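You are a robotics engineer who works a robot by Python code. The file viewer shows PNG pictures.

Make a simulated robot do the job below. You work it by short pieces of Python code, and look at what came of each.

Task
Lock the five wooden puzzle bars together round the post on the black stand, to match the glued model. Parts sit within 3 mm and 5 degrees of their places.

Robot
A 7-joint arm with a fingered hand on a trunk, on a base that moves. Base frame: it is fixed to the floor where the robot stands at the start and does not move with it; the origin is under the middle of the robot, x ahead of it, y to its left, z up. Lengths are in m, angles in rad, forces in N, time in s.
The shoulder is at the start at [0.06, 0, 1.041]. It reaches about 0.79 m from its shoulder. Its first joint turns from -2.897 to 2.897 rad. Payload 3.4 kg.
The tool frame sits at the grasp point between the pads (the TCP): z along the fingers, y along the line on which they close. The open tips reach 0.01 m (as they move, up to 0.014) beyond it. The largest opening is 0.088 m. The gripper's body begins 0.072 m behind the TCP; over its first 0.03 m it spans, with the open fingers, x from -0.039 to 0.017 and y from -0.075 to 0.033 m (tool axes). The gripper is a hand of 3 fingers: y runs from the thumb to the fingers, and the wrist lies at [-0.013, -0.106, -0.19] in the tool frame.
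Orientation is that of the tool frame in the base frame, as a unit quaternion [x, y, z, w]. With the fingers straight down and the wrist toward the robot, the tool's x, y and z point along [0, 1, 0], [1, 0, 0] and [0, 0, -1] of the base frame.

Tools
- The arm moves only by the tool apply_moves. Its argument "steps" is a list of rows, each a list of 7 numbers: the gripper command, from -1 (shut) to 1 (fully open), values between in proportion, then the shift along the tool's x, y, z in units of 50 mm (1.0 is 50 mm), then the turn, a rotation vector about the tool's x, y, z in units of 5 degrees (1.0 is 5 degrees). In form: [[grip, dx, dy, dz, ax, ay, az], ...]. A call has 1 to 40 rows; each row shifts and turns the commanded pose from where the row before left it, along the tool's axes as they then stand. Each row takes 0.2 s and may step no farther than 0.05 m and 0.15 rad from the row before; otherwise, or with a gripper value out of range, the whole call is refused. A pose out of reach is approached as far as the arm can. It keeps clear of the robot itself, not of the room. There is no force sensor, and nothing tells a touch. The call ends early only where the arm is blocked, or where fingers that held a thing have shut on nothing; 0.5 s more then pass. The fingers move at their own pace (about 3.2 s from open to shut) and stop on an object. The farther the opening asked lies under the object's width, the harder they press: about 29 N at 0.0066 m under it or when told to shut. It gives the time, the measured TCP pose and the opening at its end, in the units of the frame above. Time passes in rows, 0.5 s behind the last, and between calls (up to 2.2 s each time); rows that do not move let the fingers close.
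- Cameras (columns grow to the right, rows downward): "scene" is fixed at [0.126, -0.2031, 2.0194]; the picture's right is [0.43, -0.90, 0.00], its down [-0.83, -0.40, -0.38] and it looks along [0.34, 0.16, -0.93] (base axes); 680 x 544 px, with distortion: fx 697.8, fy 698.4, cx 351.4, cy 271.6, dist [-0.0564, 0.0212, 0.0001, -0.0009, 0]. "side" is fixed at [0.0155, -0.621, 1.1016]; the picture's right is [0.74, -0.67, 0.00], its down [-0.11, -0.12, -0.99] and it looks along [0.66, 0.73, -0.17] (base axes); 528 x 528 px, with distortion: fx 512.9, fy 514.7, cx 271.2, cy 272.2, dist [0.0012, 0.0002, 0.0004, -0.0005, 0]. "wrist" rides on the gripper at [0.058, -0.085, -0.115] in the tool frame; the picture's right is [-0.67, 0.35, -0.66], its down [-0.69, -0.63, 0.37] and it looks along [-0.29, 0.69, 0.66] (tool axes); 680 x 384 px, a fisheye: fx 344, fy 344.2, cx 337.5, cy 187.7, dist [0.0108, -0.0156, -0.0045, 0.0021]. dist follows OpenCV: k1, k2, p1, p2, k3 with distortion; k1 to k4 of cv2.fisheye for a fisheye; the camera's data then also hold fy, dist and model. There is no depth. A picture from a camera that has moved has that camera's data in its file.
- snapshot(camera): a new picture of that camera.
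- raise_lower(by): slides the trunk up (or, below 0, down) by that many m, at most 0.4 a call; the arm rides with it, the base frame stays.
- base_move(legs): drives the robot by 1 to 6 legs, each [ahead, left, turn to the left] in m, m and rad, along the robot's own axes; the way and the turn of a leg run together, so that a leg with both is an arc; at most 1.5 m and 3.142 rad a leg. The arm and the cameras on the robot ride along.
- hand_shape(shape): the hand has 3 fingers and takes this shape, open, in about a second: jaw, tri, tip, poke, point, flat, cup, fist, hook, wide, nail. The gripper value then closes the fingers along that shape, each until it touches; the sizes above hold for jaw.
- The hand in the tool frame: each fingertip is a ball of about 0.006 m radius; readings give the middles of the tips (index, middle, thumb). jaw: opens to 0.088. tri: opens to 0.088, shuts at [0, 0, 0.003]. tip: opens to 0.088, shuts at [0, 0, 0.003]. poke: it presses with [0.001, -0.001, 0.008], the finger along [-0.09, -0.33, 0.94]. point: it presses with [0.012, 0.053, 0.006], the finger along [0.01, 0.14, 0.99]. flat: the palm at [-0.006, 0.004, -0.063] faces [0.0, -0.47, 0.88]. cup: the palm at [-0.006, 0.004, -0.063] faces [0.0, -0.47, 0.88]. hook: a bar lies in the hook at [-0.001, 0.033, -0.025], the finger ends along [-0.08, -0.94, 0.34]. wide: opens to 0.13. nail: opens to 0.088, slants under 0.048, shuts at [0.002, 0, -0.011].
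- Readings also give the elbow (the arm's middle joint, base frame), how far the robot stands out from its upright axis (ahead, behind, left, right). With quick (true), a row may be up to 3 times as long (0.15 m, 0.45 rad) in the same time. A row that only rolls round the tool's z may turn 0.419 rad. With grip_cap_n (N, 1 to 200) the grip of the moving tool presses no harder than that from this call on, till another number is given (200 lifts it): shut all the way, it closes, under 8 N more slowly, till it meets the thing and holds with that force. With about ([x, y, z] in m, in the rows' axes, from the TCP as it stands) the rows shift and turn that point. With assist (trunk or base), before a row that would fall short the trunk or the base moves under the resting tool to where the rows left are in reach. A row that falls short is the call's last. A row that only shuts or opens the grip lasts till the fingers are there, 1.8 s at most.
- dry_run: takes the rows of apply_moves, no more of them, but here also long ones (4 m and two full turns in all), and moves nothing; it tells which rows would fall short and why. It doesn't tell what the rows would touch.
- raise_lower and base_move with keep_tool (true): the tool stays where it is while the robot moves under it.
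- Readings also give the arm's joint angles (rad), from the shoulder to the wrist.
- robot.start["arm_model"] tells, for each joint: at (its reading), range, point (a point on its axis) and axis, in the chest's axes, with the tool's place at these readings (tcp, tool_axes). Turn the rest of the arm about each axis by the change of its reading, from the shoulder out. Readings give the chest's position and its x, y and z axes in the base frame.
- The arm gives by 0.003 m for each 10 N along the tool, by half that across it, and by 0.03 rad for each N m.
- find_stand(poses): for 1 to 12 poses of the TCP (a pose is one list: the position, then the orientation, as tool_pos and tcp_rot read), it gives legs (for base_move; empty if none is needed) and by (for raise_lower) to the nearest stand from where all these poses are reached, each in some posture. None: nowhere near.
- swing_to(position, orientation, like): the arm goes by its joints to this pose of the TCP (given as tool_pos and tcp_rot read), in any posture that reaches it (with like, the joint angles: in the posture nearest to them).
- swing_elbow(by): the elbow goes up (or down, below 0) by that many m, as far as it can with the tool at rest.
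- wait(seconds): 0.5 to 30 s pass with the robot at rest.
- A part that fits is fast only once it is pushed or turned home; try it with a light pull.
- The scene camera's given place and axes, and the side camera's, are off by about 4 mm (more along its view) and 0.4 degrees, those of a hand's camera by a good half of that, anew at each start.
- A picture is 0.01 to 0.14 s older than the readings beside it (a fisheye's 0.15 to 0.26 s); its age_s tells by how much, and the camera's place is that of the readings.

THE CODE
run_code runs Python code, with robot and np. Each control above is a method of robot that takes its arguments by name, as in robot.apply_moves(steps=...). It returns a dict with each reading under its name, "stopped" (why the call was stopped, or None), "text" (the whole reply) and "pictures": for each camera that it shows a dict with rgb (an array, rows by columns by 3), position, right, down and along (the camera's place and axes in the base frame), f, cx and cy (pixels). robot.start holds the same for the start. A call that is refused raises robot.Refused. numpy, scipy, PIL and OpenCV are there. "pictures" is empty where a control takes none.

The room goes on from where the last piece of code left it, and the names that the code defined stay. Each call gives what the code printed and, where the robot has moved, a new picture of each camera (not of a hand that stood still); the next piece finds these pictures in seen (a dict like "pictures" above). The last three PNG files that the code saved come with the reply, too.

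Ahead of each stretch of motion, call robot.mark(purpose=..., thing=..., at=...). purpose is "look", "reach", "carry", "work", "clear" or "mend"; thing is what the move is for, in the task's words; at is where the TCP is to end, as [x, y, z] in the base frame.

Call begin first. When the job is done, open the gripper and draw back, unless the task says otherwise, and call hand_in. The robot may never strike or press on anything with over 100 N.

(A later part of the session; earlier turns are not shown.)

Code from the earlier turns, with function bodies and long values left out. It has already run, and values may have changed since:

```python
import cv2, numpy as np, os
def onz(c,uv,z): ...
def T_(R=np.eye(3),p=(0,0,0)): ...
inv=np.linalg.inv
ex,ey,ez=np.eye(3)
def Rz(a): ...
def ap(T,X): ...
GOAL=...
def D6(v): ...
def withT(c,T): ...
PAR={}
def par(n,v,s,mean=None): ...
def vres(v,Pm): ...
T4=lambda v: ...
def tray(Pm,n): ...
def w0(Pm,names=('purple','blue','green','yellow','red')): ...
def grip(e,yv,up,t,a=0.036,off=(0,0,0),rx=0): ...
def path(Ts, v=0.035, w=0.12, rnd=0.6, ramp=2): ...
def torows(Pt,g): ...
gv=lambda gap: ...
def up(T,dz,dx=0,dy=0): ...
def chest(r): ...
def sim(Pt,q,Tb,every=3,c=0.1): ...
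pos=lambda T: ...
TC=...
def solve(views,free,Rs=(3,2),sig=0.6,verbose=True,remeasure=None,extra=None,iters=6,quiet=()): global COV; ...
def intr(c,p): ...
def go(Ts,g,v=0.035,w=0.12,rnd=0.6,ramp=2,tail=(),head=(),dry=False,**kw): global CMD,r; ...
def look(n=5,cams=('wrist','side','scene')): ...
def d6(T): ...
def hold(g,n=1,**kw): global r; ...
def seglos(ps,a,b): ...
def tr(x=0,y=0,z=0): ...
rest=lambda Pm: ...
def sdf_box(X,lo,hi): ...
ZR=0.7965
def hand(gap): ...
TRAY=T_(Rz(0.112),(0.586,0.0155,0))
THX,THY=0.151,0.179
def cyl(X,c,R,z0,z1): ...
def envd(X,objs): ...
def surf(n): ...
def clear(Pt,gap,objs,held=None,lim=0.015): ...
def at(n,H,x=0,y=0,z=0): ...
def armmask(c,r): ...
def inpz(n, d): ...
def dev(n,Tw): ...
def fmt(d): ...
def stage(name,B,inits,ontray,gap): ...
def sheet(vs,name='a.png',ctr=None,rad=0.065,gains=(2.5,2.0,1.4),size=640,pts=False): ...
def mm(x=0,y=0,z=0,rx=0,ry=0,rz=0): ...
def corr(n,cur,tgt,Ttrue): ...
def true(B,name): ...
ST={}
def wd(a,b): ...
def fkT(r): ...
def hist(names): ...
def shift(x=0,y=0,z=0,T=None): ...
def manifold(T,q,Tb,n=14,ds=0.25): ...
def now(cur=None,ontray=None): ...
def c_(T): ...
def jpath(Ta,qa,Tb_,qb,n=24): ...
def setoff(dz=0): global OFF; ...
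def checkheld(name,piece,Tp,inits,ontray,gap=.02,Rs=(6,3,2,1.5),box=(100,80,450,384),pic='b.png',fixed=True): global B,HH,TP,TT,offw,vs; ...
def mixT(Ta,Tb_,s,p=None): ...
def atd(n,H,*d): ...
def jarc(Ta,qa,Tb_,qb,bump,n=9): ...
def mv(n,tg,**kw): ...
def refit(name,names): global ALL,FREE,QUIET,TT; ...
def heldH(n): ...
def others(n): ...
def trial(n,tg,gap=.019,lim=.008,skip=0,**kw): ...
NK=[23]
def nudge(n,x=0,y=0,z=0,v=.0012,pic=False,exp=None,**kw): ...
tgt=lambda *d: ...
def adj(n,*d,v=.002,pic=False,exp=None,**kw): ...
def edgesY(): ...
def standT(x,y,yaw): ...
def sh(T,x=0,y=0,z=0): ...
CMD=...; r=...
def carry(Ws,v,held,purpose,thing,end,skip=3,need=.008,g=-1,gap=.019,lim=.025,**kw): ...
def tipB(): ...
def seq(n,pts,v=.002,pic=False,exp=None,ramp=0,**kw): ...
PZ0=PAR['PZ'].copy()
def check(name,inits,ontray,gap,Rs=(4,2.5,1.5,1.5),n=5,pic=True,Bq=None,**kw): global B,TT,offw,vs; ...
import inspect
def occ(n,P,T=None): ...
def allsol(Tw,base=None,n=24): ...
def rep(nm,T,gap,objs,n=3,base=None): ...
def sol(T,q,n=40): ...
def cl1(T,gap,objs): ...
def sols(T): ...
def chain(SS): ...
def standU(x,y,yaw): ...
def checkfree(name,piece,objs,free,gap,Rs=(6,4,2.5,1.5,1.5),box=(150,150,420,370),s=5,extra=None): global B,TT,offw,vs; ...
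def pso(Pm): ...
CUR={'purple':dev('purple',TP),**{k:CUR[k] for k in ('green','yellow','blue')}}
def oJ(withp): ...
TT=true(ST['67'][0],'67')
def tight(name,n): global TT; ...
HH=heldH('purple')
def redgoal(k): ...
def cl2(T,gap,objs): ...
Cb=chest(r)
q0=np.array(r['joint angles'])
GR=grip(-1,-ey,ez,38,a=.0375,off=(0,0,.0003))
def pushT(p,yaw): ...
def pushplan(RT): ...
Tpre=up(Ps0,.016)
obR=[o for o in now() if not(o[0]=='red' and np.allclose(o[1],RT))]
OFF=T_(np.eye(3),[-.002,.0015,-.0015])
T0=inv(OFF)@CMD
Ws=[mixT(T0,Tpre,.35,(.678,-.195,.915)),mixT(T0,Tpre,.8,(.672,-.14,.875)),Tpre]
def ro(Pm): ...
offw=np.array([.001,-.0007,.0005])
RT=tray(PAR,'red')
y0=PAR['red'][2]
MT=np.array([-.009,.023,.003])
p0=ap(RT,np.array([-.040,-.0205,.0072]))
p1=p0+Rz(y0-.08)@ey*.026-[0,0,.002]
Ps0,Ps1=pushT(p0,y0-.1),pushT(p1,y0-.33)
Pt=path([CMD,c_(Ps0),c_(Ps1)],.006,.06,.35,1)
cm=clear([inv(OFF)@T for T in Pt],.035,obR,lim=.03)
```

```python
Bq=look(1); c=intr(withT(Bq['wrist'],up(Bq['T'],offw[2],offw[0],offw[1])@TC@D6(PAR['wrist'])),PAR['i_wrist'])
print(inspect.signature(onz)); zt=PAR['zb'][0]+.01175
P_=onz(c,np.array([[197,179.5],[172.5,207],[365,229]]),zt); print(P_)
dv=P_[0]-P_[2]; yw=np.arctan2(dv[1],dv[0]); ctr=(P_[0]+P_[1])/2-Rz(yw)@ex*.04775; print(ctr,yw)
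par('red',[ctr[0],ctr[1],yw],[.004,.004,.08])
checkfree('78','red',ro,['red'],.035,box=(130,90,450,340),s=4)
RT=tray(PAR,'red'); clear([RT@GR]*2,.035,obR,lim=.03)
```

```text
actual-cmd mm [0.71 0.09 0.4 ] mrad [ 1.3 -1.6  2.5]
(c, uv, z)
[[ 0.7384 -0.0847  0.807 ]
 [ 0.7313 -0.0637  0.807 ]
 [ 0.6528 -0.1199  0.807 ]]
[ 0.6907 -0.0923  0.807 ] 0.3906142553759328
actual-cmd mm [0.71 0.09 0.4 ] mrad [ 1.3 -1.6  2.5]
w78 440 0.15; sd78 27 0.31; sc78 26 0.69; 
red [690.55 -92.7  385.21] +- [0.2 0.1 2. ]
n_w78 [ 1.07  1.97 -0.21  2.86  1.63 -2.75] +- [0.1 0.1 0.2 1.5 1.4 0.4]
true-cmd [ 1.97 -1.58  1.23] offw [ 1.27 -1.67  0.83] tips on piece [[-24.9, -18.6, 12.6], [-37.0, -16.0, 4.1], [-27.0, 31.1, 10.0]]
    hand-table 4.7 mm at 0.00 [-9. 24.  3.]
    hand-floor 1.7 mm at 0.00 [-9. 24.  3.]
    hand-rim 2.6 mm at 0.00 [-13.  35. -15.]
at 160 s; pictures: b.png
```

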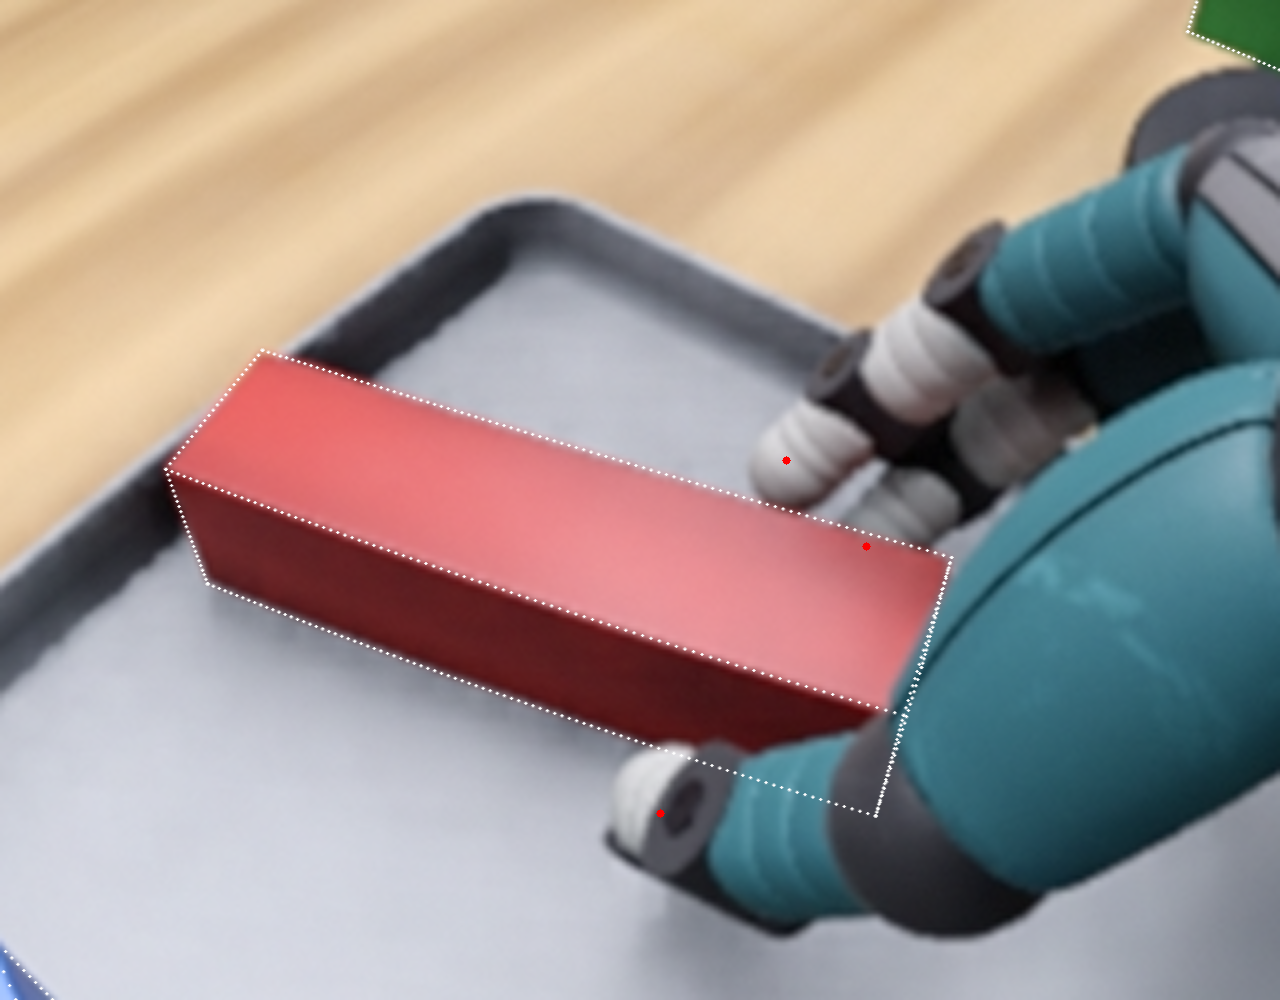

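```python
setoff()
TG=RT@tr(-37.5,2.2,0)@T_(Rz(-.04),(0,0,0))@tr(37.5,0,0)@GR
Tm=mixT(TT,TG,.55); Tm[2,3]=TT[2,3]-.002
clear([TT,Tm,TG],.035,obR,lim=.03)
robot.mark(purpose='reach',thing='red puzzle bar',at=pos(c_(TG)))
go([c_(Tm),c_(TG)],gv(.035),v=.004,rnd=.4,ramp=1,tail=[gv(.035)])
par('red',PAR['red'],[.002,.002,.04])
checkfree('79','red',ro,['red'],.035,box=(130,90,450,340),s=4)
```

```text
hand-table 4.7 mm at 1.00 [-9. 24.  3.]
    hand-floor 1.7 mm at 1.00 [-9. 24.  3.]
    hand-rim 4.6 mm at 1.00 [-13.  35. -15.]
    hand-purple9 23.4 mm at 0.00 [  -3.  -71. -104.]
{'stopped': None, 't': 161.9, 'tool_pos': [0.6534, -0.103, 0.7989], 'tcp_rot': [0.931, 0.163, 0.323, -0.054], 'finger_gap': 0.0348, 'fingertips': [[0.0059, 0.0244, 0.0041], [-0.009, 0.0227, 0.0032], [-0.0004, -0.025, 0.0026]], 'joint angles': [-0.157, 0.686, 0.035, 2.11, 1.15, -0.726, 0.494], 'elbow': [0.3702, -0.0956, 1.2222], 'robot x, y, heading': [0.1279, -0.1572, 0.136], 'chest position': [0.1259, -0.1588, 1.0403]}
actual-cmd mm [ 3.02 -0.39  1.42] mrad [-5.3 -5.3 -1. ]
w79 477 0.16; sd79 24 0.11; sc79 31 0.69; 
red [690.7  -92.25 375.83] +- [0.2 0.1 1.8]
n_w79 [ 0.05  0.38 -0.85  4.22  2.19  0.72] +- [0.1 0.1 0.1 1.2 1.2 0.4]
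true-cmd [ 2.69 -0.9   2.13] offw [-0.33 -0.52  0.71] tips on piece [[-30.7, -22.7, 5.3], [-42.9, -20.7, -3.2], [-35.1, 26.8, 2.4]]
at 162 s; pictures: scene, wrist, side, b.png
```

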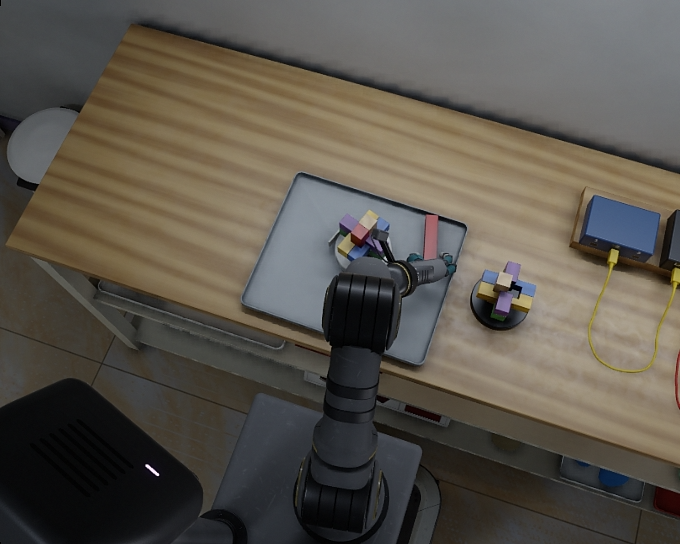

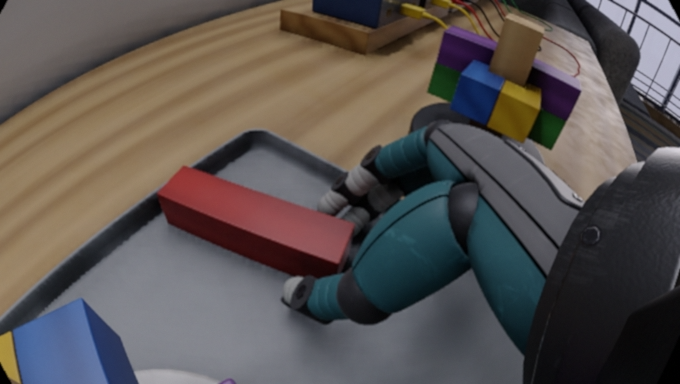

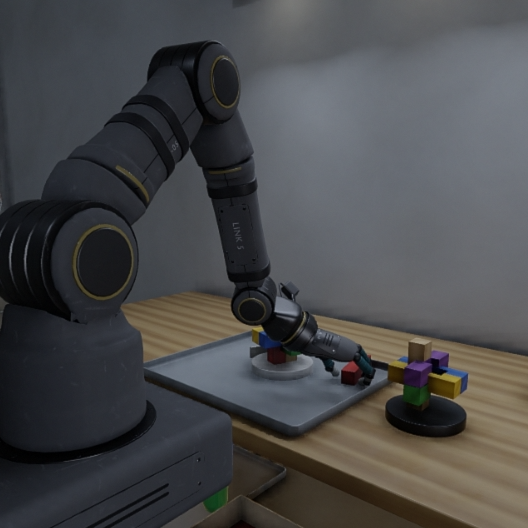

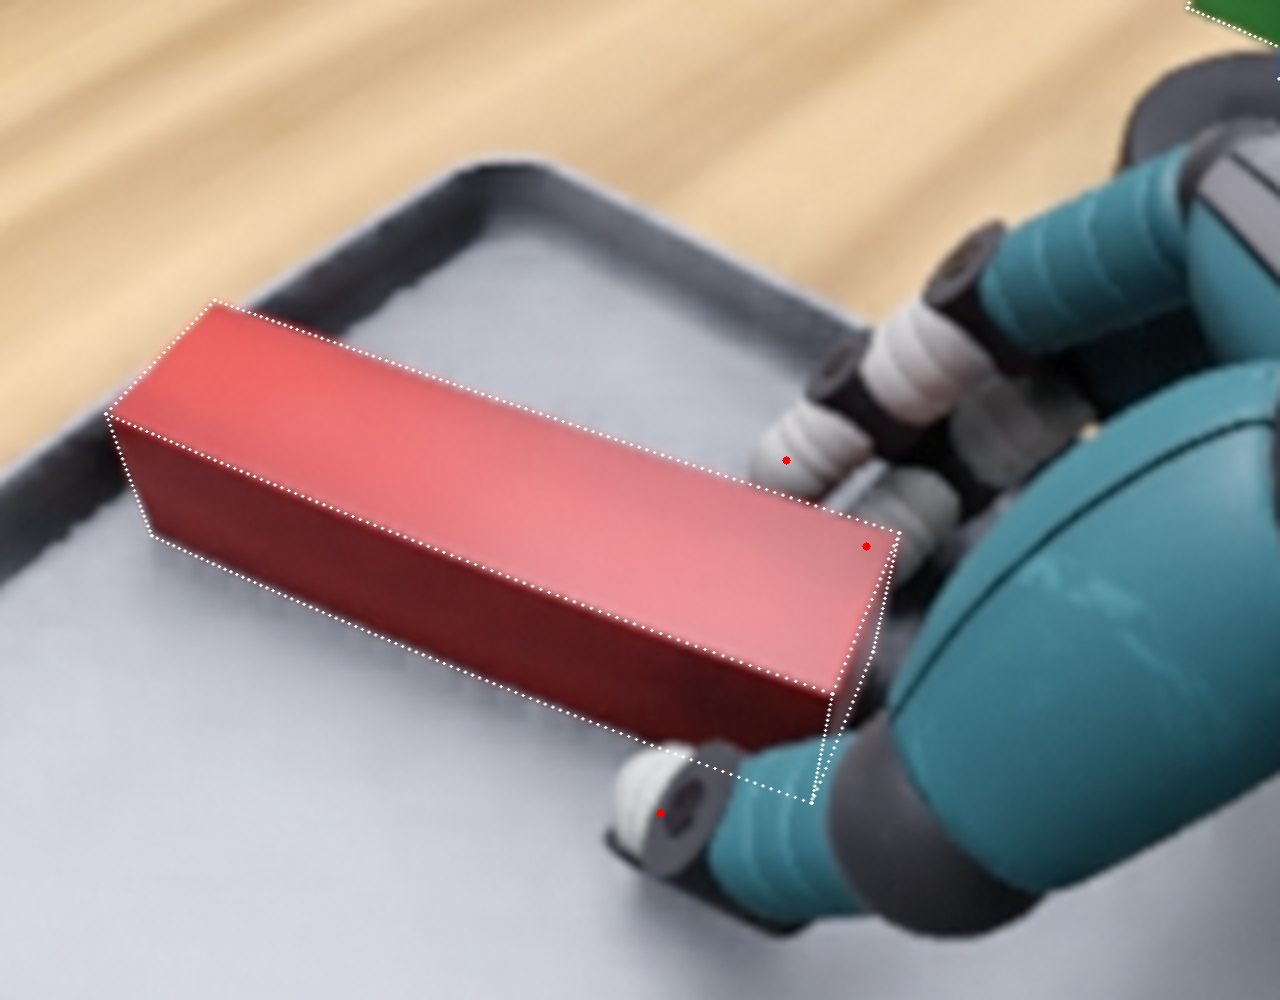

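```python
hold(-1,1,grip_cap_n=15)
TR=()
checkheld('80','red',tray(PAR,'red'),CUR,TR,box=(130,110,430,350))
print(np.round(d6(inv(tray(PAR,'red'))@TP),2)); H3=HH.copy()
GR0=GOAL['red'].copy()
Rw=np.c_[-ez,-ex,np.cross(-ez,-ex)]; print(Rw,GOAL['red'][:3,:3])
```

```text
{'stopped': None, 't': 163.6, 'tool_pos': [0.6533, -0.1033, 0.7992], 'tcp_rot': [0.931, 0.163, 0.322, -0.053], 'finger_gap': 0.018, 'fingertips': [[0.0049, 0.0124, 0.0034], [-0.0095, 0.0142, 0.0029], [0.0001, -0.0169, 0.0025]], 'joint angles': [-0.157, 0.684, 0.033, 2.112, 1.15, -0.726, 0.492], 'elbow': [0.3702, -0.0956, 1.2222], 'robot x, y, heading': [0.1278, -0.1572, 0.136], 'chest position': [0.1258, -0.1588, 1.0403]}
actual-cmd mm [ 2.81 -0.75  1.75] mrad [-5.5 -5.6 -1.5]
w80 466 0.13; sd80 10 0.31; sc80 28 0.45; 
h_80 [-0.61  2.    0.55  7.38 -3.09  0.51] +- [0.4 0.2 0.3 3.1 6.6 4.4]
true-cmd [ 2.31 -1.27  2.46] tips on piece [[-31.4, -12.9, 5.2], [-43.1, -14.4, -3.3], [-34.9, 16.5, 2.6]]
[-0.61  2.    0.55  0.42 -0.18  0.03]
[[-0. -1.  0.]
 [-0. -0.  1.]
 [-1. -0.  0.]] [[-0. -1.  0.]
 [-0. -0.  1.]
 [-1. -0.  0.]]
at 164 s; pictures: scene, wrist, side, b.png
```

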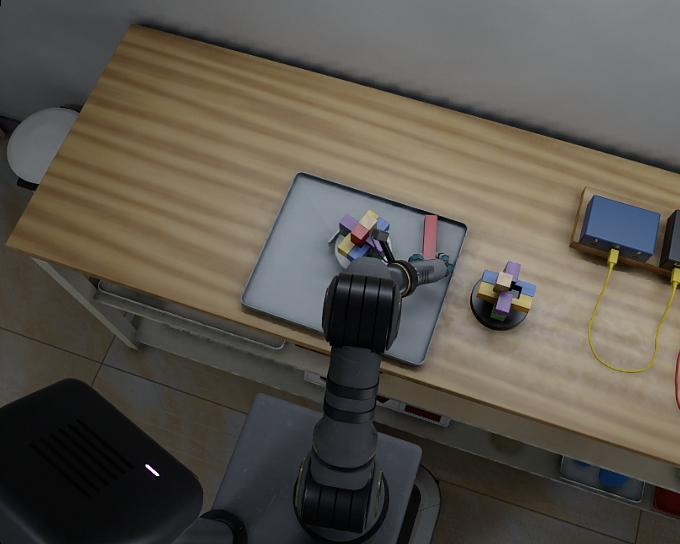

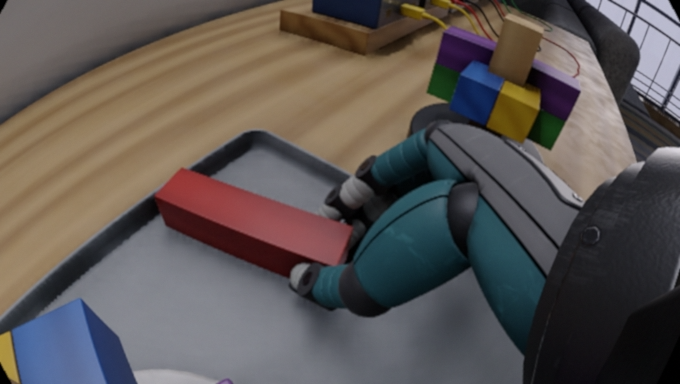

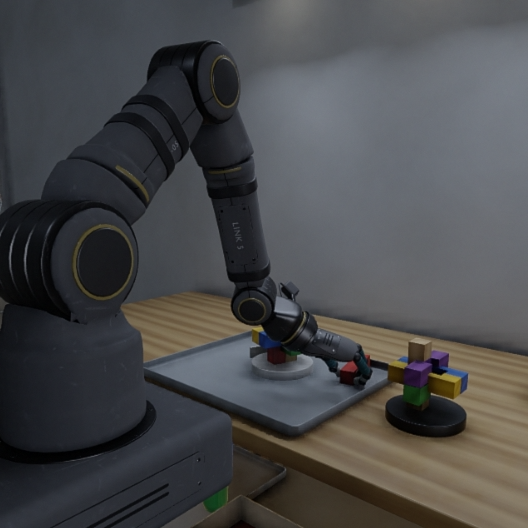

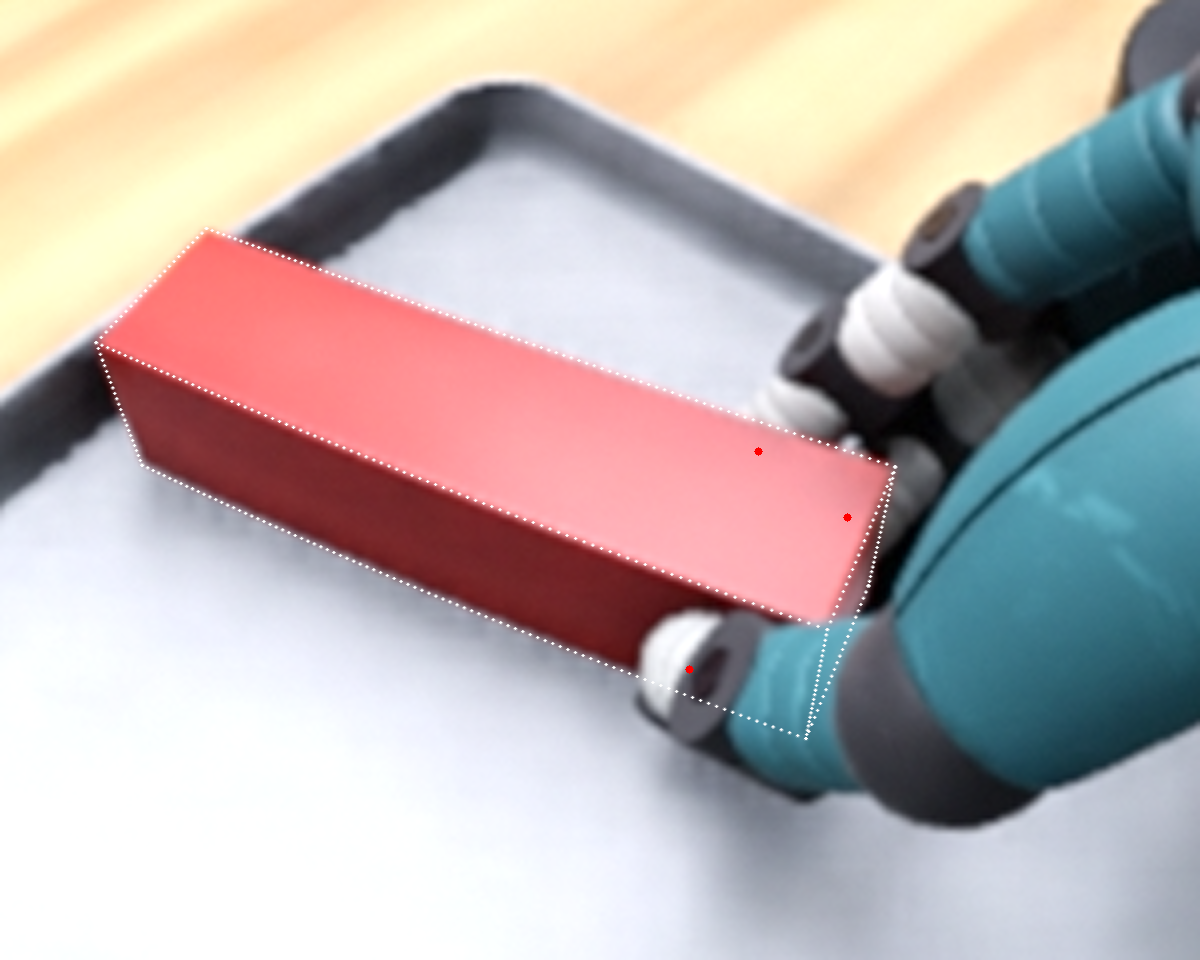

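```python
setoff(); Cb=chest(r); q0=np.array(r['joint angles'])
Tend=atd('red',H3,0,-7.5,82,0,0,.5); Tab=atd('red',H3,0,-15,102,0,0,.5)
Ws=[up(TT,.03,-.003,-.001),mixT(TT,Tend,.25,(.652,-.13,.905)),mixT(TT,Tend,.65,(.655,-.205,.98)),mixT(TT,Tend,.95,(.647,-.275,.998)),Tab,Tend]
vv=[.012,.03,.03,.025,.014,.009]
Pt=path([CMD]+[c_(T) for T in Ws],vv,.1,.7); ins=[c_(atd('red',H3,0,-.3,z,0,0,.5)) for z in (72,50,25,0)]
print(len(Pt),robot.dry_run(steps=torows(Pt+ins,-1))['text'])
clear([inv(OFF)@T for T in Pt[3:]],.019,now(),('red',H3),lim=.03); _=sim(Pt+ins,q0,Cb,2,c=0.0)
clear([inv(OFF)@T for T in ins],.021,now(),lim=.03)
```

```text
28 every row is in reach
fingertips at the last pose, as now bent (base frame): [[0.648, -0.263, 0.873], [0.649, -0.271, 0.885], [0.618, -0.269, 0.877]]
    hand-floor 27.1 mm at 0.00 [-9. 16.  3.]
    hand-rim 24.9 mm at 0.00 [-12.  27.  -6.]
    piece-table 27.0 mm at 0.00 [ 48. -12. -12.]
    piece-floor 24.0 mm at 0.00 [ 48. -12. -12.]
    piece-rim 15.2 mm at 0.00 [ 48. -12. -12.]
    piece-post4 7.9 mm at 1.00 [ 36. -12.  12.]
    piece-purple0 11.1 mm at 1.00 [48. 12. 12.]
    piece-yellow2 23.5 mm at 1.00 [48. 12. 12.]
    piece-blue3 23.5 mm at 1.00 [ 48. -12.  12.]
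0 [-0.16  0.69  0.03  2.11  1.15 -0.72  0.49] 0.0
2 [-0.16  0.64  0.03  2.13  1.17 -0.71  0.47] 0.0
4 [-0.16  0.55  0.02  2.16  1.24 -0.69  0.32] 0.0
6 [-0.17  0.44 -0.01  2.17  1.38 -0.66 -0.04] 0.0
8 [-0.17  0.35 -0.02  2.15  1.51 -0.65 -0.41] 0.0
10 [-0.15  0.29 -0.03  2.14  1.59 -0.66 -0.73] 0.0
12 [-0.12  0.25 -0.04  2.12  1.63 -0.65 -1.02] 0.0
14 [-0.1   0.21 -0.05  2.1   1.66 -0.65 -1.3 ] 0.0
16 [-0.08  0.18 -0.07  2.08  1.67 -0.65 -1.56] 0.0
18 [-0.05  0.17 -0.09  2.08  1.63 -0.63 -1.75] 0.0
20 [-0.03  0.15 -0.11  2.1   1.56 -0.59 -1.91] 0.0
22 [-0.    0.14 -0.14  2.12  1.47 -0.56 -2.04] 0.0
24 [-0.    0.16 -0.15  2.18  1.32 -0.56 -2.  ] 0.0
26 [-0.01  0.19 -0.14  2.2   1.26 -0.58 -1.93] 0.0001
28 [-0.02  0.22 -0.13  2.21  1.23 -0.61 -1.87] 0.0
30 [-0.01  0.37 -0.12  2.21  1.05 -0.67 -1.63] 0.0
31 [-0.    0.45 -0.11  2.2   0.98 -0.7  -1.53] 0.0
    hand-post4 1.7 mm at 0.91 [ 6. 18. -0.]
    hand-purple0 3.3 mm at 1.00 [ 5. 16.  2.]
    hand-blue3 15.6 mm at 1.00 [ 5. 16.  2.]
    hand-yellow2 18.7 mm at 1.00 [  0. -16.   2.]
    hand-green1 27.9 mm at 1.00 [ 5. 16.  2.]
at 164 s; pictures: scene, wrist, side
```

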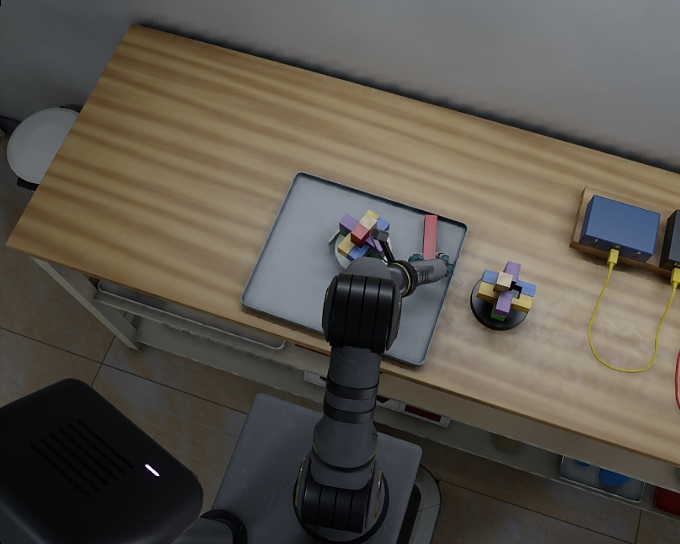

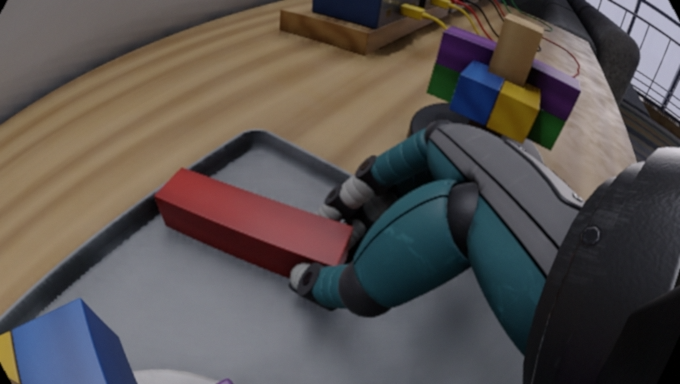

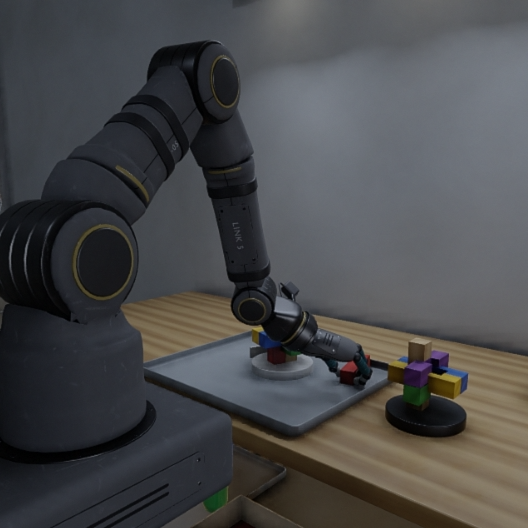

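```python
robot.mark(purpose='carry',thing='red puzzle bar',at=pos(ins[-1]))
go([c_(T) for T in Ws],-1,v=vv,w=.1,rnd=.7,tail=[-1,-1])
offw=np.array([.001,-.001,.0005])
checkheld('81','red',lambda T:T@H3,CUR,TR,box=(50,60,400,340),Rs=(9,6,3,2,1.5))
print('in hand',d6(inv(H3)@HH),'dev',fmt(dev('red',TP)))
CUR={'red':dev('red',TP),**CUR}; NK[0]=82; check('82',dict(CUR),TR,.019,n=8,ctr=PAR['PZ'][:3]+[0,0,.03],rad=.09)
```

```text
{'stopped': None, 't': 169.4, 'tool_pos': [0.6349, -0.2721, 0.9621], 'tcp_rot': [0.594, 0.674, -0.277, 0.34], 'finger_gap': 0.0182, 'fingertips': [[0.0053, 0.0128, 0.0036], [-0.0095, 0.0142, 0.0029], [-0.0015, -0.0183, 0.0015]], 'joint angles': [-0.007, 0.197, -0.138, 2.196, 1.25, -0.586, -1.916], 'elbow': [0.2679, -0.1439, 1.2882], 'robot x, y, heading': [0.1278, -0.1572, 0.136], 'chest position': [0.1259, -0.159, 1.0403]}
actual-cmd mm [ 1.51 -1.25  0.79] mrad [-1.3 -1.1 -0.3]
w81 548 0.20; sd81 111 0.20; sc81 31 0.10; 
h_81 [  0.42   2.28   1.06 -40.04   5.33   5.64] +- [0.2 0.1 0.1 3.8 3.  2.4]
true-cmd [ 1.1  -1.    0.84] tips on piece [[-31.1, -14.4, 4.9], [-43.2, -15.0, -3.8], [-36.6, 17.0, 3.3]]
in hand [-0.04  1.12 -0.36 -2.45  0.3   0.46] dev [-2.18 -7.51 80.42 -0.39  0.27  2.78]
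actual-cmd mm [ 1.51 -1.25  0.79] mrad [-1.3 -1.1 -0.3]
w82 542 0.14; sd82 353 0.12; sc82 128 0.19; 
stand moved [-0.07 -1.02  0.05 -0.35] +- [0.16 0.16 0.02 0.28]
red [-2.25 -7.7  80.24 -0.41  0.37  2.41] +- [0.21 0.14 0.23 0.17 0.16 0.33]
purple [ 0.08 -0.21 -0.8  -0.15  0.09  0.41] +- [0.17 0.16 0.18 0.32 0.19 0.29]
green [ 0.08  0.02 -0.38  2.71 -0.1   0.46] +- [0.2  0.21 0.58 1.6  0.8  0.33]
yellow [ 0.15 -0.35 -0.93  1.46 -0.03  0.25] +- [0.15 0.16 0.16 0.18 0.27 0.28]
blue [-0.1  -0.82 -0.93  1.74 -0.38  0.1 ] +- [0.37 0.2  0.23 0.24 1.01 0.54]
true-cmd [ 1.28 -0.74  0.78]
at 169 s; pictures: scene, wrist, side, b.png, a.png
```

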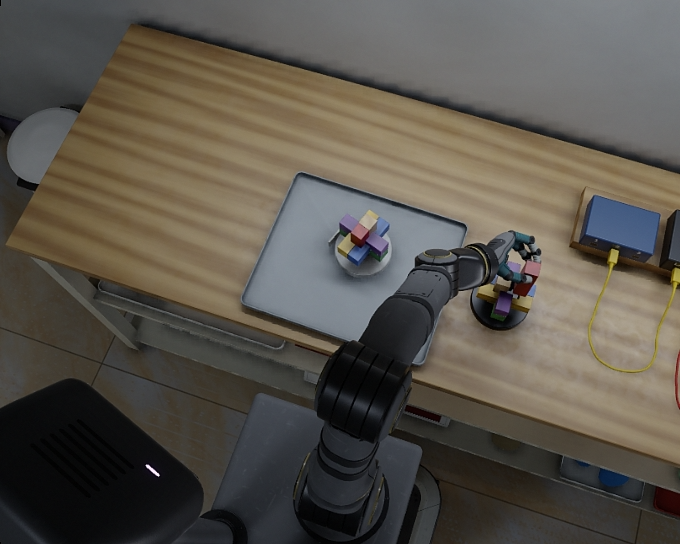

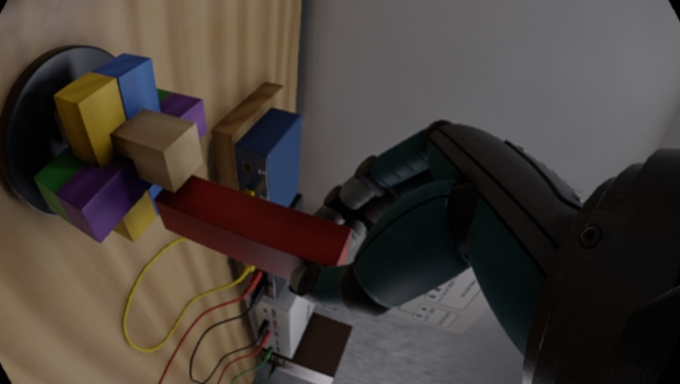

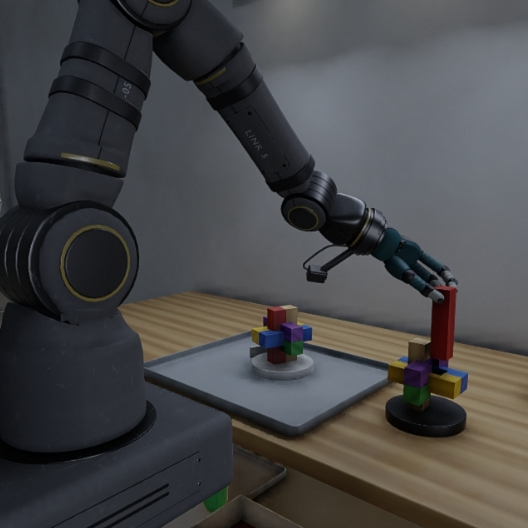

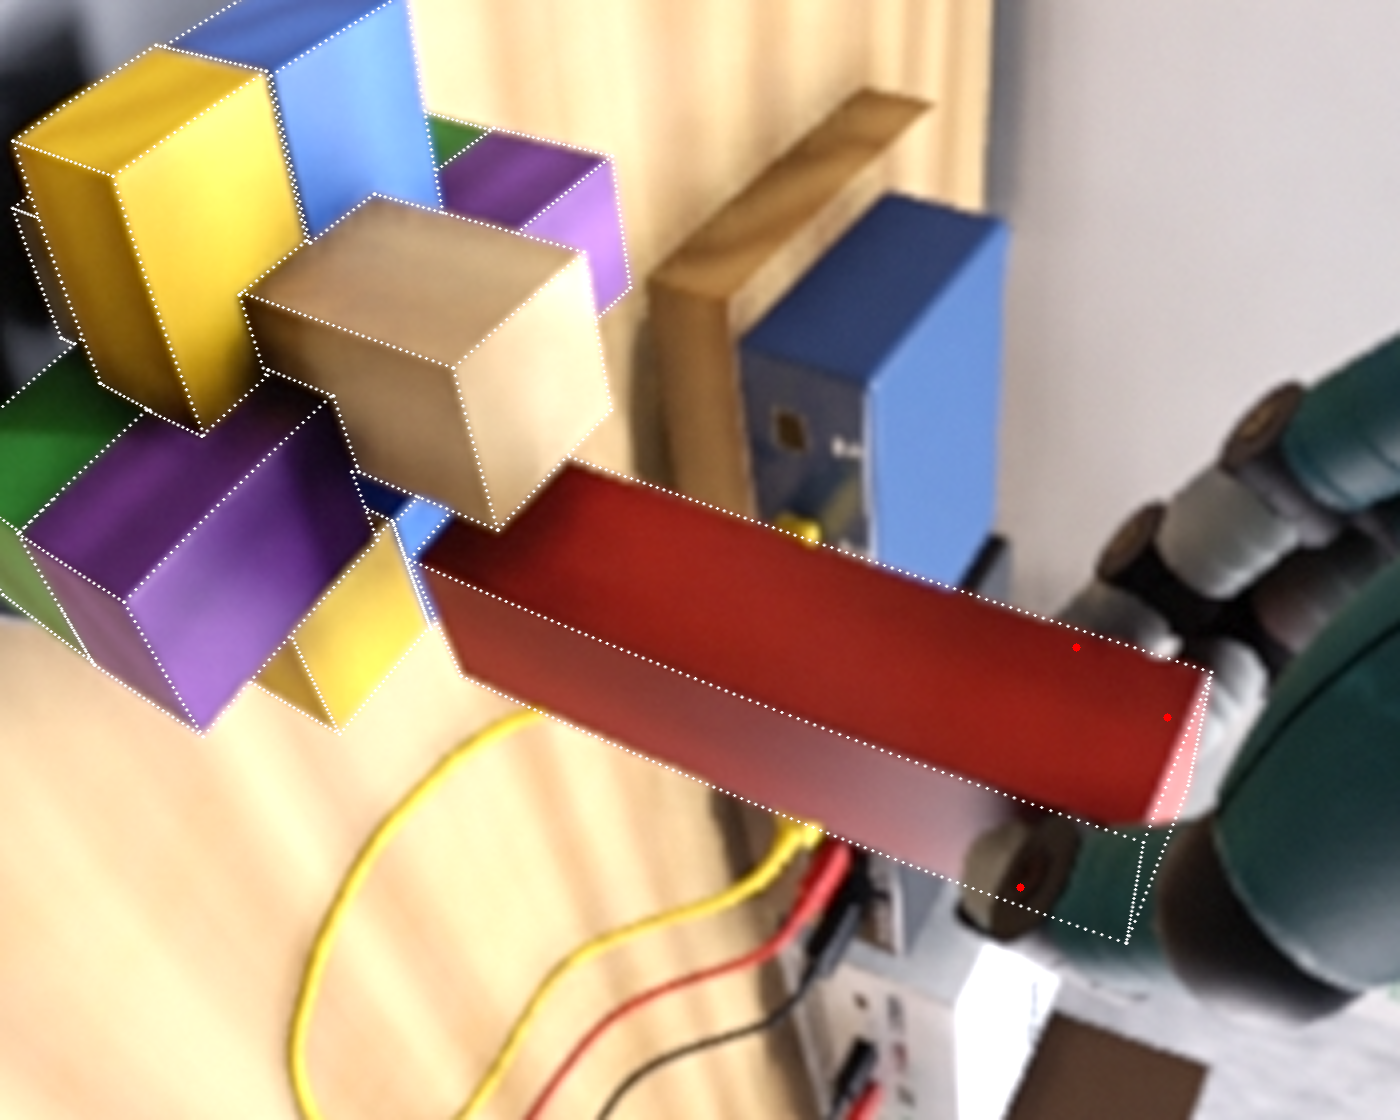

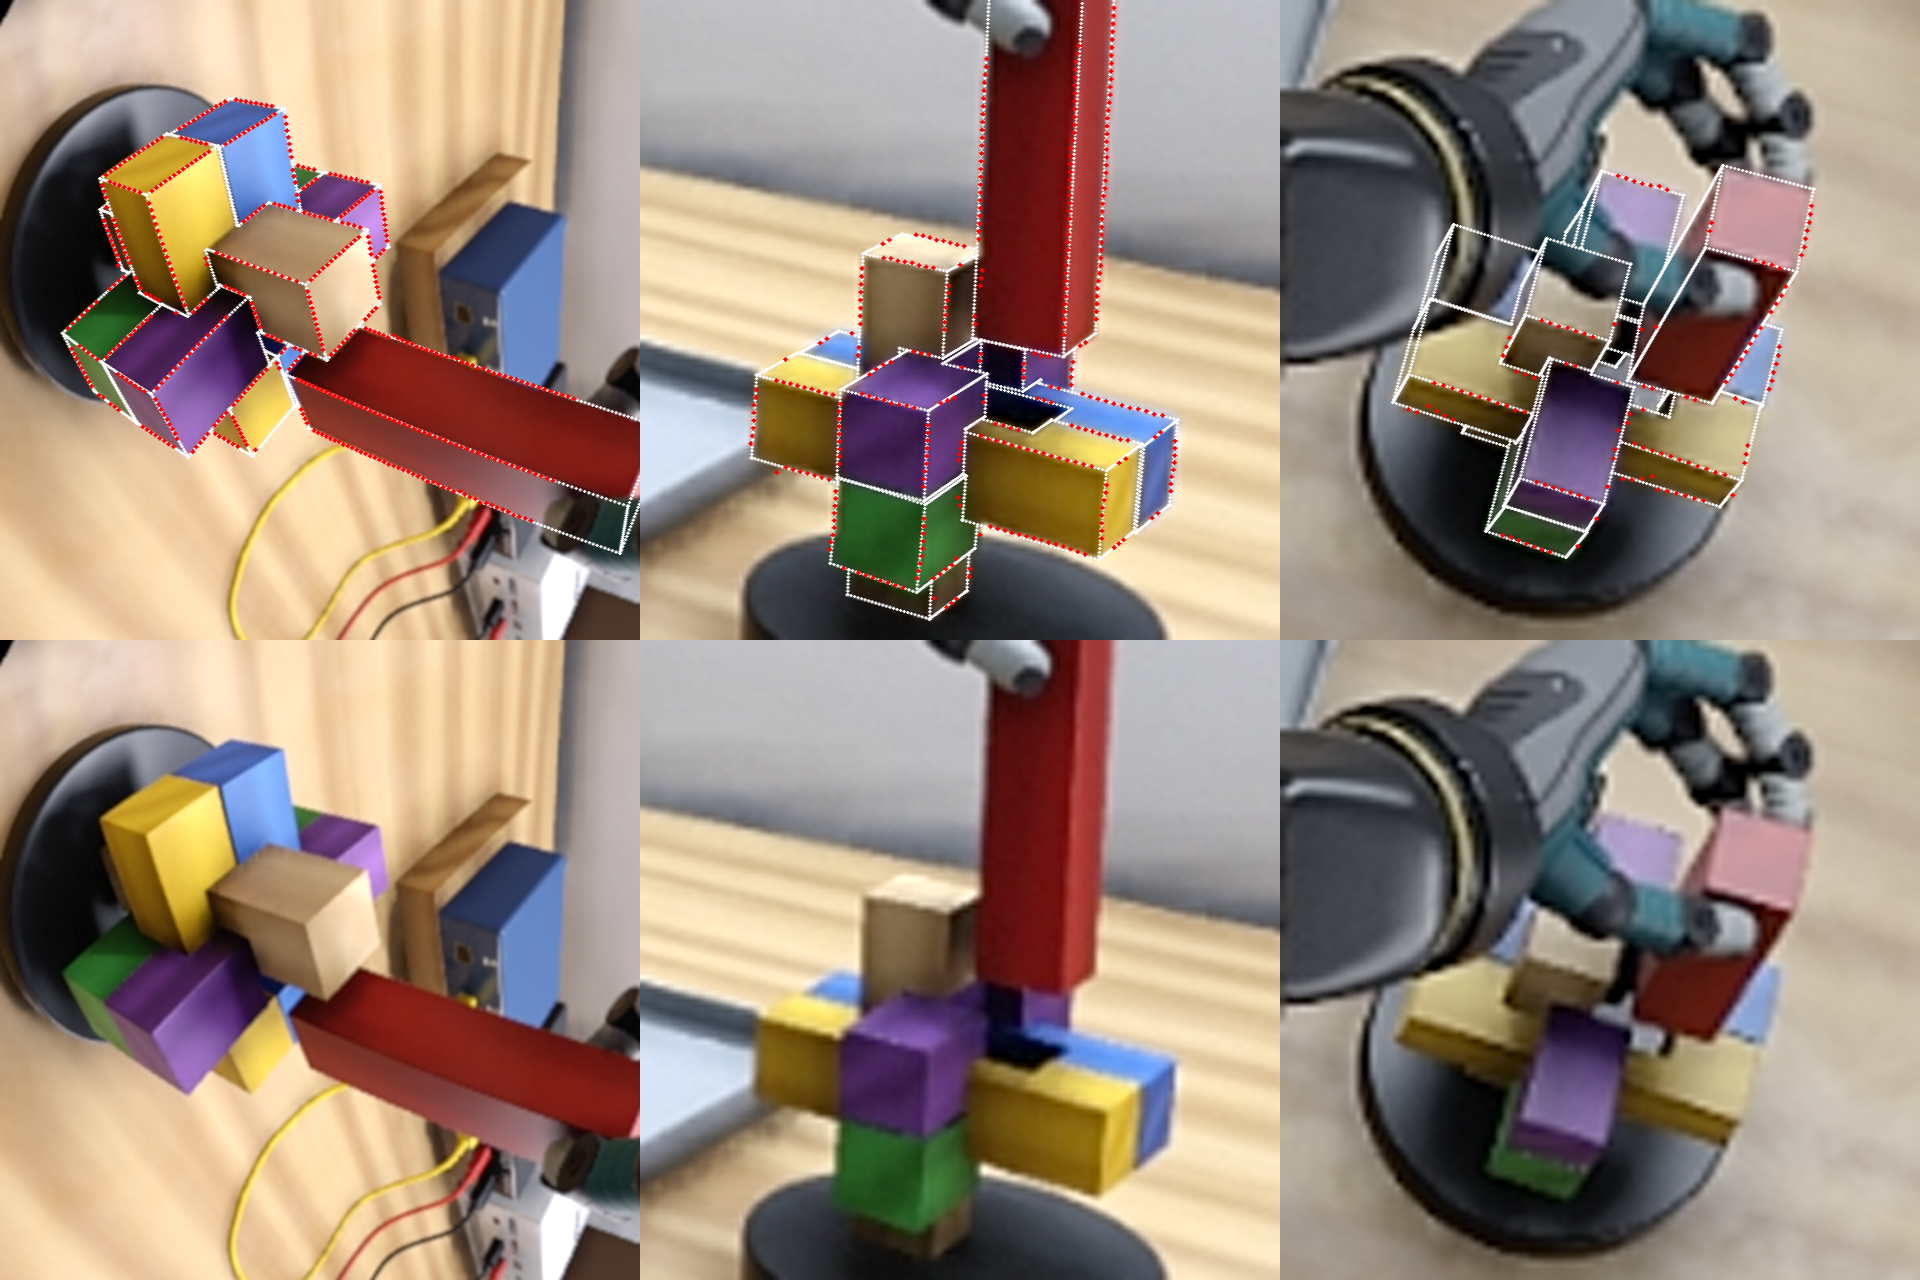

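```python
NS=('green','yellow','blue','purple')
for n in NS: par(n+'_J',CUR[n],[.002]*3+[.04]*3)
def oJ(withp): return lambda Pm:[(n,T4(Pm['PZ'])@inpz(n,Pm[n+'_J'])) for n in NS]+[('post',T4(Pm['PZ'])@GOAL['post'])]+([('red',T4(Pm['PZ'])@inpz('red',Pm['red_82']))] if withp else [])
VJ=[]
for k in ('76','82'):
    for v in ST[k][1]:
        v2=dict(v); v2['objs']=oJ(k=='82'); v2['use']=None; VJ.append(v2)
par('PZ',PAR['PZ'],[.001,.001,.00002,.012])
solve(VJ,[n+'_J' for n in NS]+['red_82','PZ','n_w76','n_w82'],Rs=(2.5,1.5,1.5),verbose=False)
sd=np.sqrt(np.diag(COV[0]))
for v in VJ: e=vres(v,PAR); print(v['name'],len(e),'%.2f'%np.median(abs(e)),end='; ')
print()
for i,k in enumerate([n+'_J' for n in NS]+['red_82']): print(k,fmt(PAR[k]),'+-',fmt(sd[6*i:6*i+6]))
print(np.round((PAR['PZ']-PZ0)*[1e3,1e3,1e3,57.3],2))
for n in NS: CUR[n]=PAR[n+'_J'].copy()
CUR['red']=PAR['red_82'].copy(); TT=true(ST['82'][0],'82'); REST={n:CUR[n].copy() for n in NS}; PZJ=PAR['PZ'].copy(); HH=heldH('red')
def wall(n,p): return ap(inpz(n,CUR[n])@inv(GOAL[n]),np.array(p)/1000.)*1000
def hole():
    print('X-: purple %.2f yellow %.2f %.2f green %.2f'%tuple(wall(n,p)[0]+11.75 for n,p in (('purple',(-12.25,-6,23)),('yellow',(-12.25,-2,11)),('yellow',(-12.25,-22,11)),('green',(-12.25,-6,-1)))),
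          '| X+: purple %.2f blue %.2f %.2f green %.2f'%tuple(wall(n,p)[0]-11.75 for n,p in (('purple',(12.25,-6,23)),('blue',(12.25,-2,11)),('blue',(12.25,-22,11)),('green',(12.25,-6,-13)))))
    print('Y+: purple %.2f %.2f blue %.2f green %.2f %.2f'%tuple(wall(n,p)[1]+.25 for n,p in (('purple',(-11,.25,23)),('purple',(11,.25,23)),('blue',(6,.25,11)),('green',(-11,.25,-13)),('green',(11,.25,-13)))),
          '| Y-: yellow %.2f %.2f blue %.2f %.2f'%tuple(wall(n,p)[1]+23.75 for n,p in (('yellow',(-6,-24.25,11)),('yellow',(-6,-24.25,-11)),('blue',(6,-24.25,11)),('blue',(6,-24.25,-11)))))
    print('red tip',np.round(wall('red',(0,-12,-47.75))-[0,-12,0],2),'in hand',d6(inv(HH)@heldH('red')))
hole()
```

```text
w76 282 0.19; sd76 266 0.11; sc76 141 0.11; w82 552 0.15; sd82 353 0.13; sc82 124 0.18; 
green_J [ 0.21 -0.3  -0.62  2.01  0.09 -0.05] +- [0.14 0.13 0.2  0.82 0.29 0.27]
yellow_J [ 0.14 -0.23 -0.88  1.56 -0.    0.28] +- [0.12 0.11 0.1  0.13 0.24 0.25]
blue_J [-0.14 -0.72 -0.87  1.9   0.08  0.24] +- [0.14 0.12 0.1  0.14 0.47 0.28]
purple_J [ 0.05 -0.14 -0.72 -0.06  0.09  0.34] +- [0.11 0.09 0.1  0.26 0.13 0.25]
red_82 [-2.34 -7.61 80.32 -0.41  0.35  2.38] +- [0.18 0.11 0.21 0.17 0.15 0.31]
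[-0.04 -1.11  0.05 -0.29]
X-: purple -0.40 yellow -0.35 -0.25 green -0.28 | X+: purple 0.60 blue 0.38 0.46 green 0.70
Y+: purple 0.31 0.44 blue -0.61 green 0.25 0.23 | Y-: yellow -1.00 -0.40 blue -1.60 -0.87
red tip [-2.63 -7.96 32.57] in hand [ 0.  0. -0.  0.  0.  0.]
at 169 s; pictures: none, as the robot has not moved
```

```python
adj('red',.05,-1.9,73.3,.3,0,.3,v=.0025)
tight(str(NK[0]),'red'); hole()
```

```text
{'stopped': None, 't': 170.7, 'tool_pos': [0.6374, -0.2687, 0.9538], 'tcp_rot': [0.609, 0.665, -0.277, 0.333], 'finger_gap': 0.0182, 'fingertips': [[0.0053, 0.0128, 0.0036], [-0.0095, 0.0142, 0.0029], [-0.0015, -0.0183, 0.0015]], 'joint angles': [-0.021, 0.232, -0.127, 2.176, 1.293, -0.625, -1.902], 'elbow': [0.2783, -0.1425, 1.2881], 'robot x, y, heading': [0.1278, -0.1572, 0.136], 'chest position': [0.1259, -0.159, 1.0402]}
actual-cmd mm [ 0.69 -1.92  0.7 ] mrad [-1.8 -1.8 -2.5]
w83 487 0.14; sd83 335 0.13; sc83 126 0.19; 
stand moved [ 0.   -1.02  0.05 -0.39] +- [0.17 0.17 0.02 0.29]
red [-0.42 -2.45 73.03  0.22 -0.06  0.11] +- [0.21 0.16 0.26 0.18 0.17 0.38]
purple [-0.06 -0.25 -0.87  0.05  0.02  0.41] +- [0.18 0.18 0.17 0.3  0.19 0.3 ]
green [ 0.07 -0.04 -0.52  2.2   0.04  0.36] +- [0.2  0.23 0.55 1.68 0.72 0.34]
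yellow [ 0.14 -0.37 -0.8   1.29 -0.12  0.14] +- [0.17 0.18 0.17 0.19 0.31 0.3 ]
blue [-0.72 -0.86 -0.71  1.54  0.28 -0.72] +- [0.29 0.21 0.21 0.26 1.09 0.49]
true-cmd [ 0.93 -1.33  0.28]
TIGHT red [-0.45 -2.41 73.08  0.23 -0.12  0.13] +- [0.12 0.1  0.24 0.18 0.15 0.29] ['0.14', '0.12', '0.15']
in hand [-0.23  0.02  0.01  0.23  0.02 -0.06] via hand [-0.43 -2.42 72.84  0.24 -0.06  0.35]
X-: purple -0.47 yellow -0.34 -0.27 green -0.32 | X+: purple 0.53 blue 0.36 0.42 green 0.67
Y+: purple 0.28 0.42 blue -0.62 green 0.26 0.28 | Y-: yellow -1.02 -0.46 blue -1.61 -0.90
red tip [-0.35 -2.22 25.33] in hand [-0.23  0.02  0.01  0.23  0.02 -0.06]
at 171 s; pictures: scene, wrist, side
```

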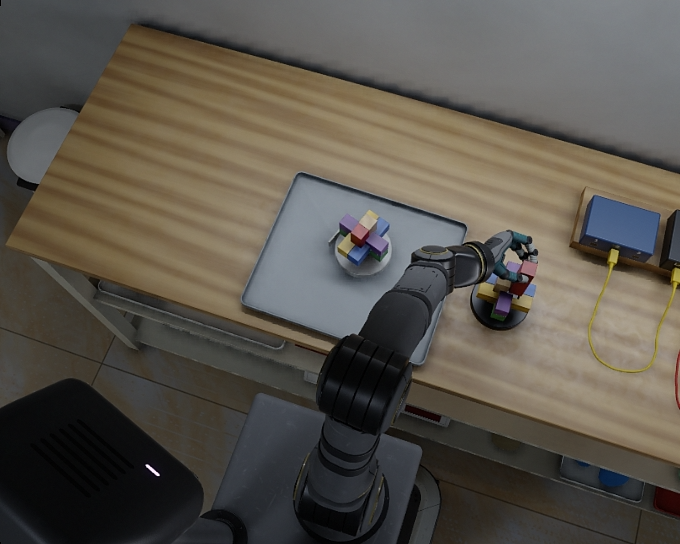

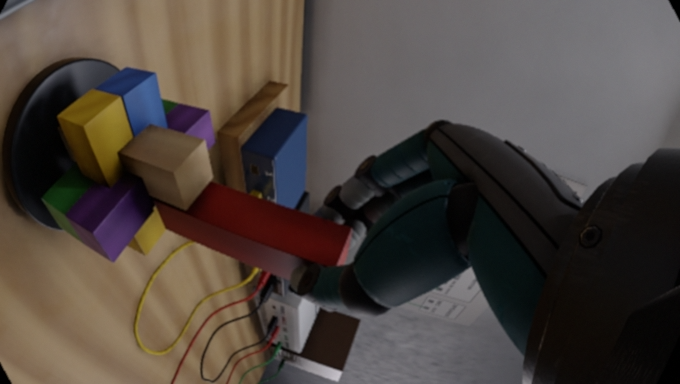

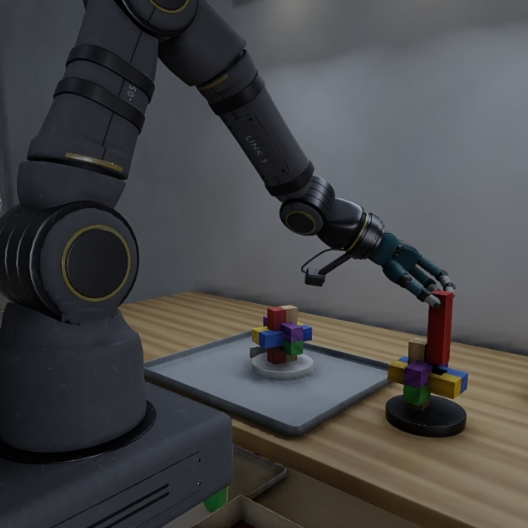

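```python
HH=heldH('red')
seq('red',[(.35,.7,-1.6),(.35,1.4,-6.5)],v=.002)
hole()
```

```text
{'stopped': None, 't': 172.0, 'tool_pos': [0.636, -0.2656, 0.9483], 'tcp_rot': [0.609, 0.665, -0.277, 0.333], 'finger_gap': 0.0182, 'fingertips': [[0.0053, 0.0128, 0.0036], [-0.0095, 0.0142, 0.0029], [-0.0015, -0.0183, 0.0015]], 'joint angles': [-0.024, 0.25, -0.124, 2.178, 1.274, -0.635, -1.873], 'elbow': [0.2867, -0.1431, 1.2845], 'robot x, y, heading': [0.1278, -0.1572, 0.136], 'chest position': [0.1259, -0.159, 1.0402]}
actual-cmd mm [ 1.03 -0.44  0.79] mrad [-4.3 -1.7 -0.7]
w84 498 0.15; sd84 323 0.13; sc84 129 0.19; 
stand moved [-0.06 -0.97  0.06 -0.24] +- [0.17 0.18 0.02 0.3 ]
red [-0.23 -0.42 66.54  0.14  0.01  0.12] +- [0.21 0.17 0.64 0.2  0.19 0.4 ]
purple [-0.11 -0.23 -0.82  1.    0.22  0.47] +- [0.17 0.19 0.16 0.29 0.17 0.3 ]
green [ 0.04 -0.04 -0.47  2.5   0.04  0.24] +- [0.19 0.24 0.54 1.65 0.7  0.35]
yellow [ 0.15 -0.39 -0.92  1.48  0.04  0.1 ] +- [0.17 0.19 0.15 0.19 0.28 0.3 ]
blue [-0.52 -0.94 -0.86  1.58  0.3  -0.73] +- [0.29 0.21 0.22 0.25 1.03 0.5 ]
true-cmd [ 0.52 -0.49  0.03]
X-: purple -0.52 yellow -0.34 -0.31 green -0.43 | X+: purple 0.48 blue 0.01 -0.25 green 0.56
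Y+: purple -0.01 0.17 blue -0.66 green 0.45 0.55 | Y-: yellow -1.15 -0.58 blue -1.65 -1.04
red tip [-0.24 -0.31 18.79] in hand [-0.27 -0.16 -0.15 -0.17 -0.01 -0.01]
at 172 s; pictures: scene, wrist, side
```

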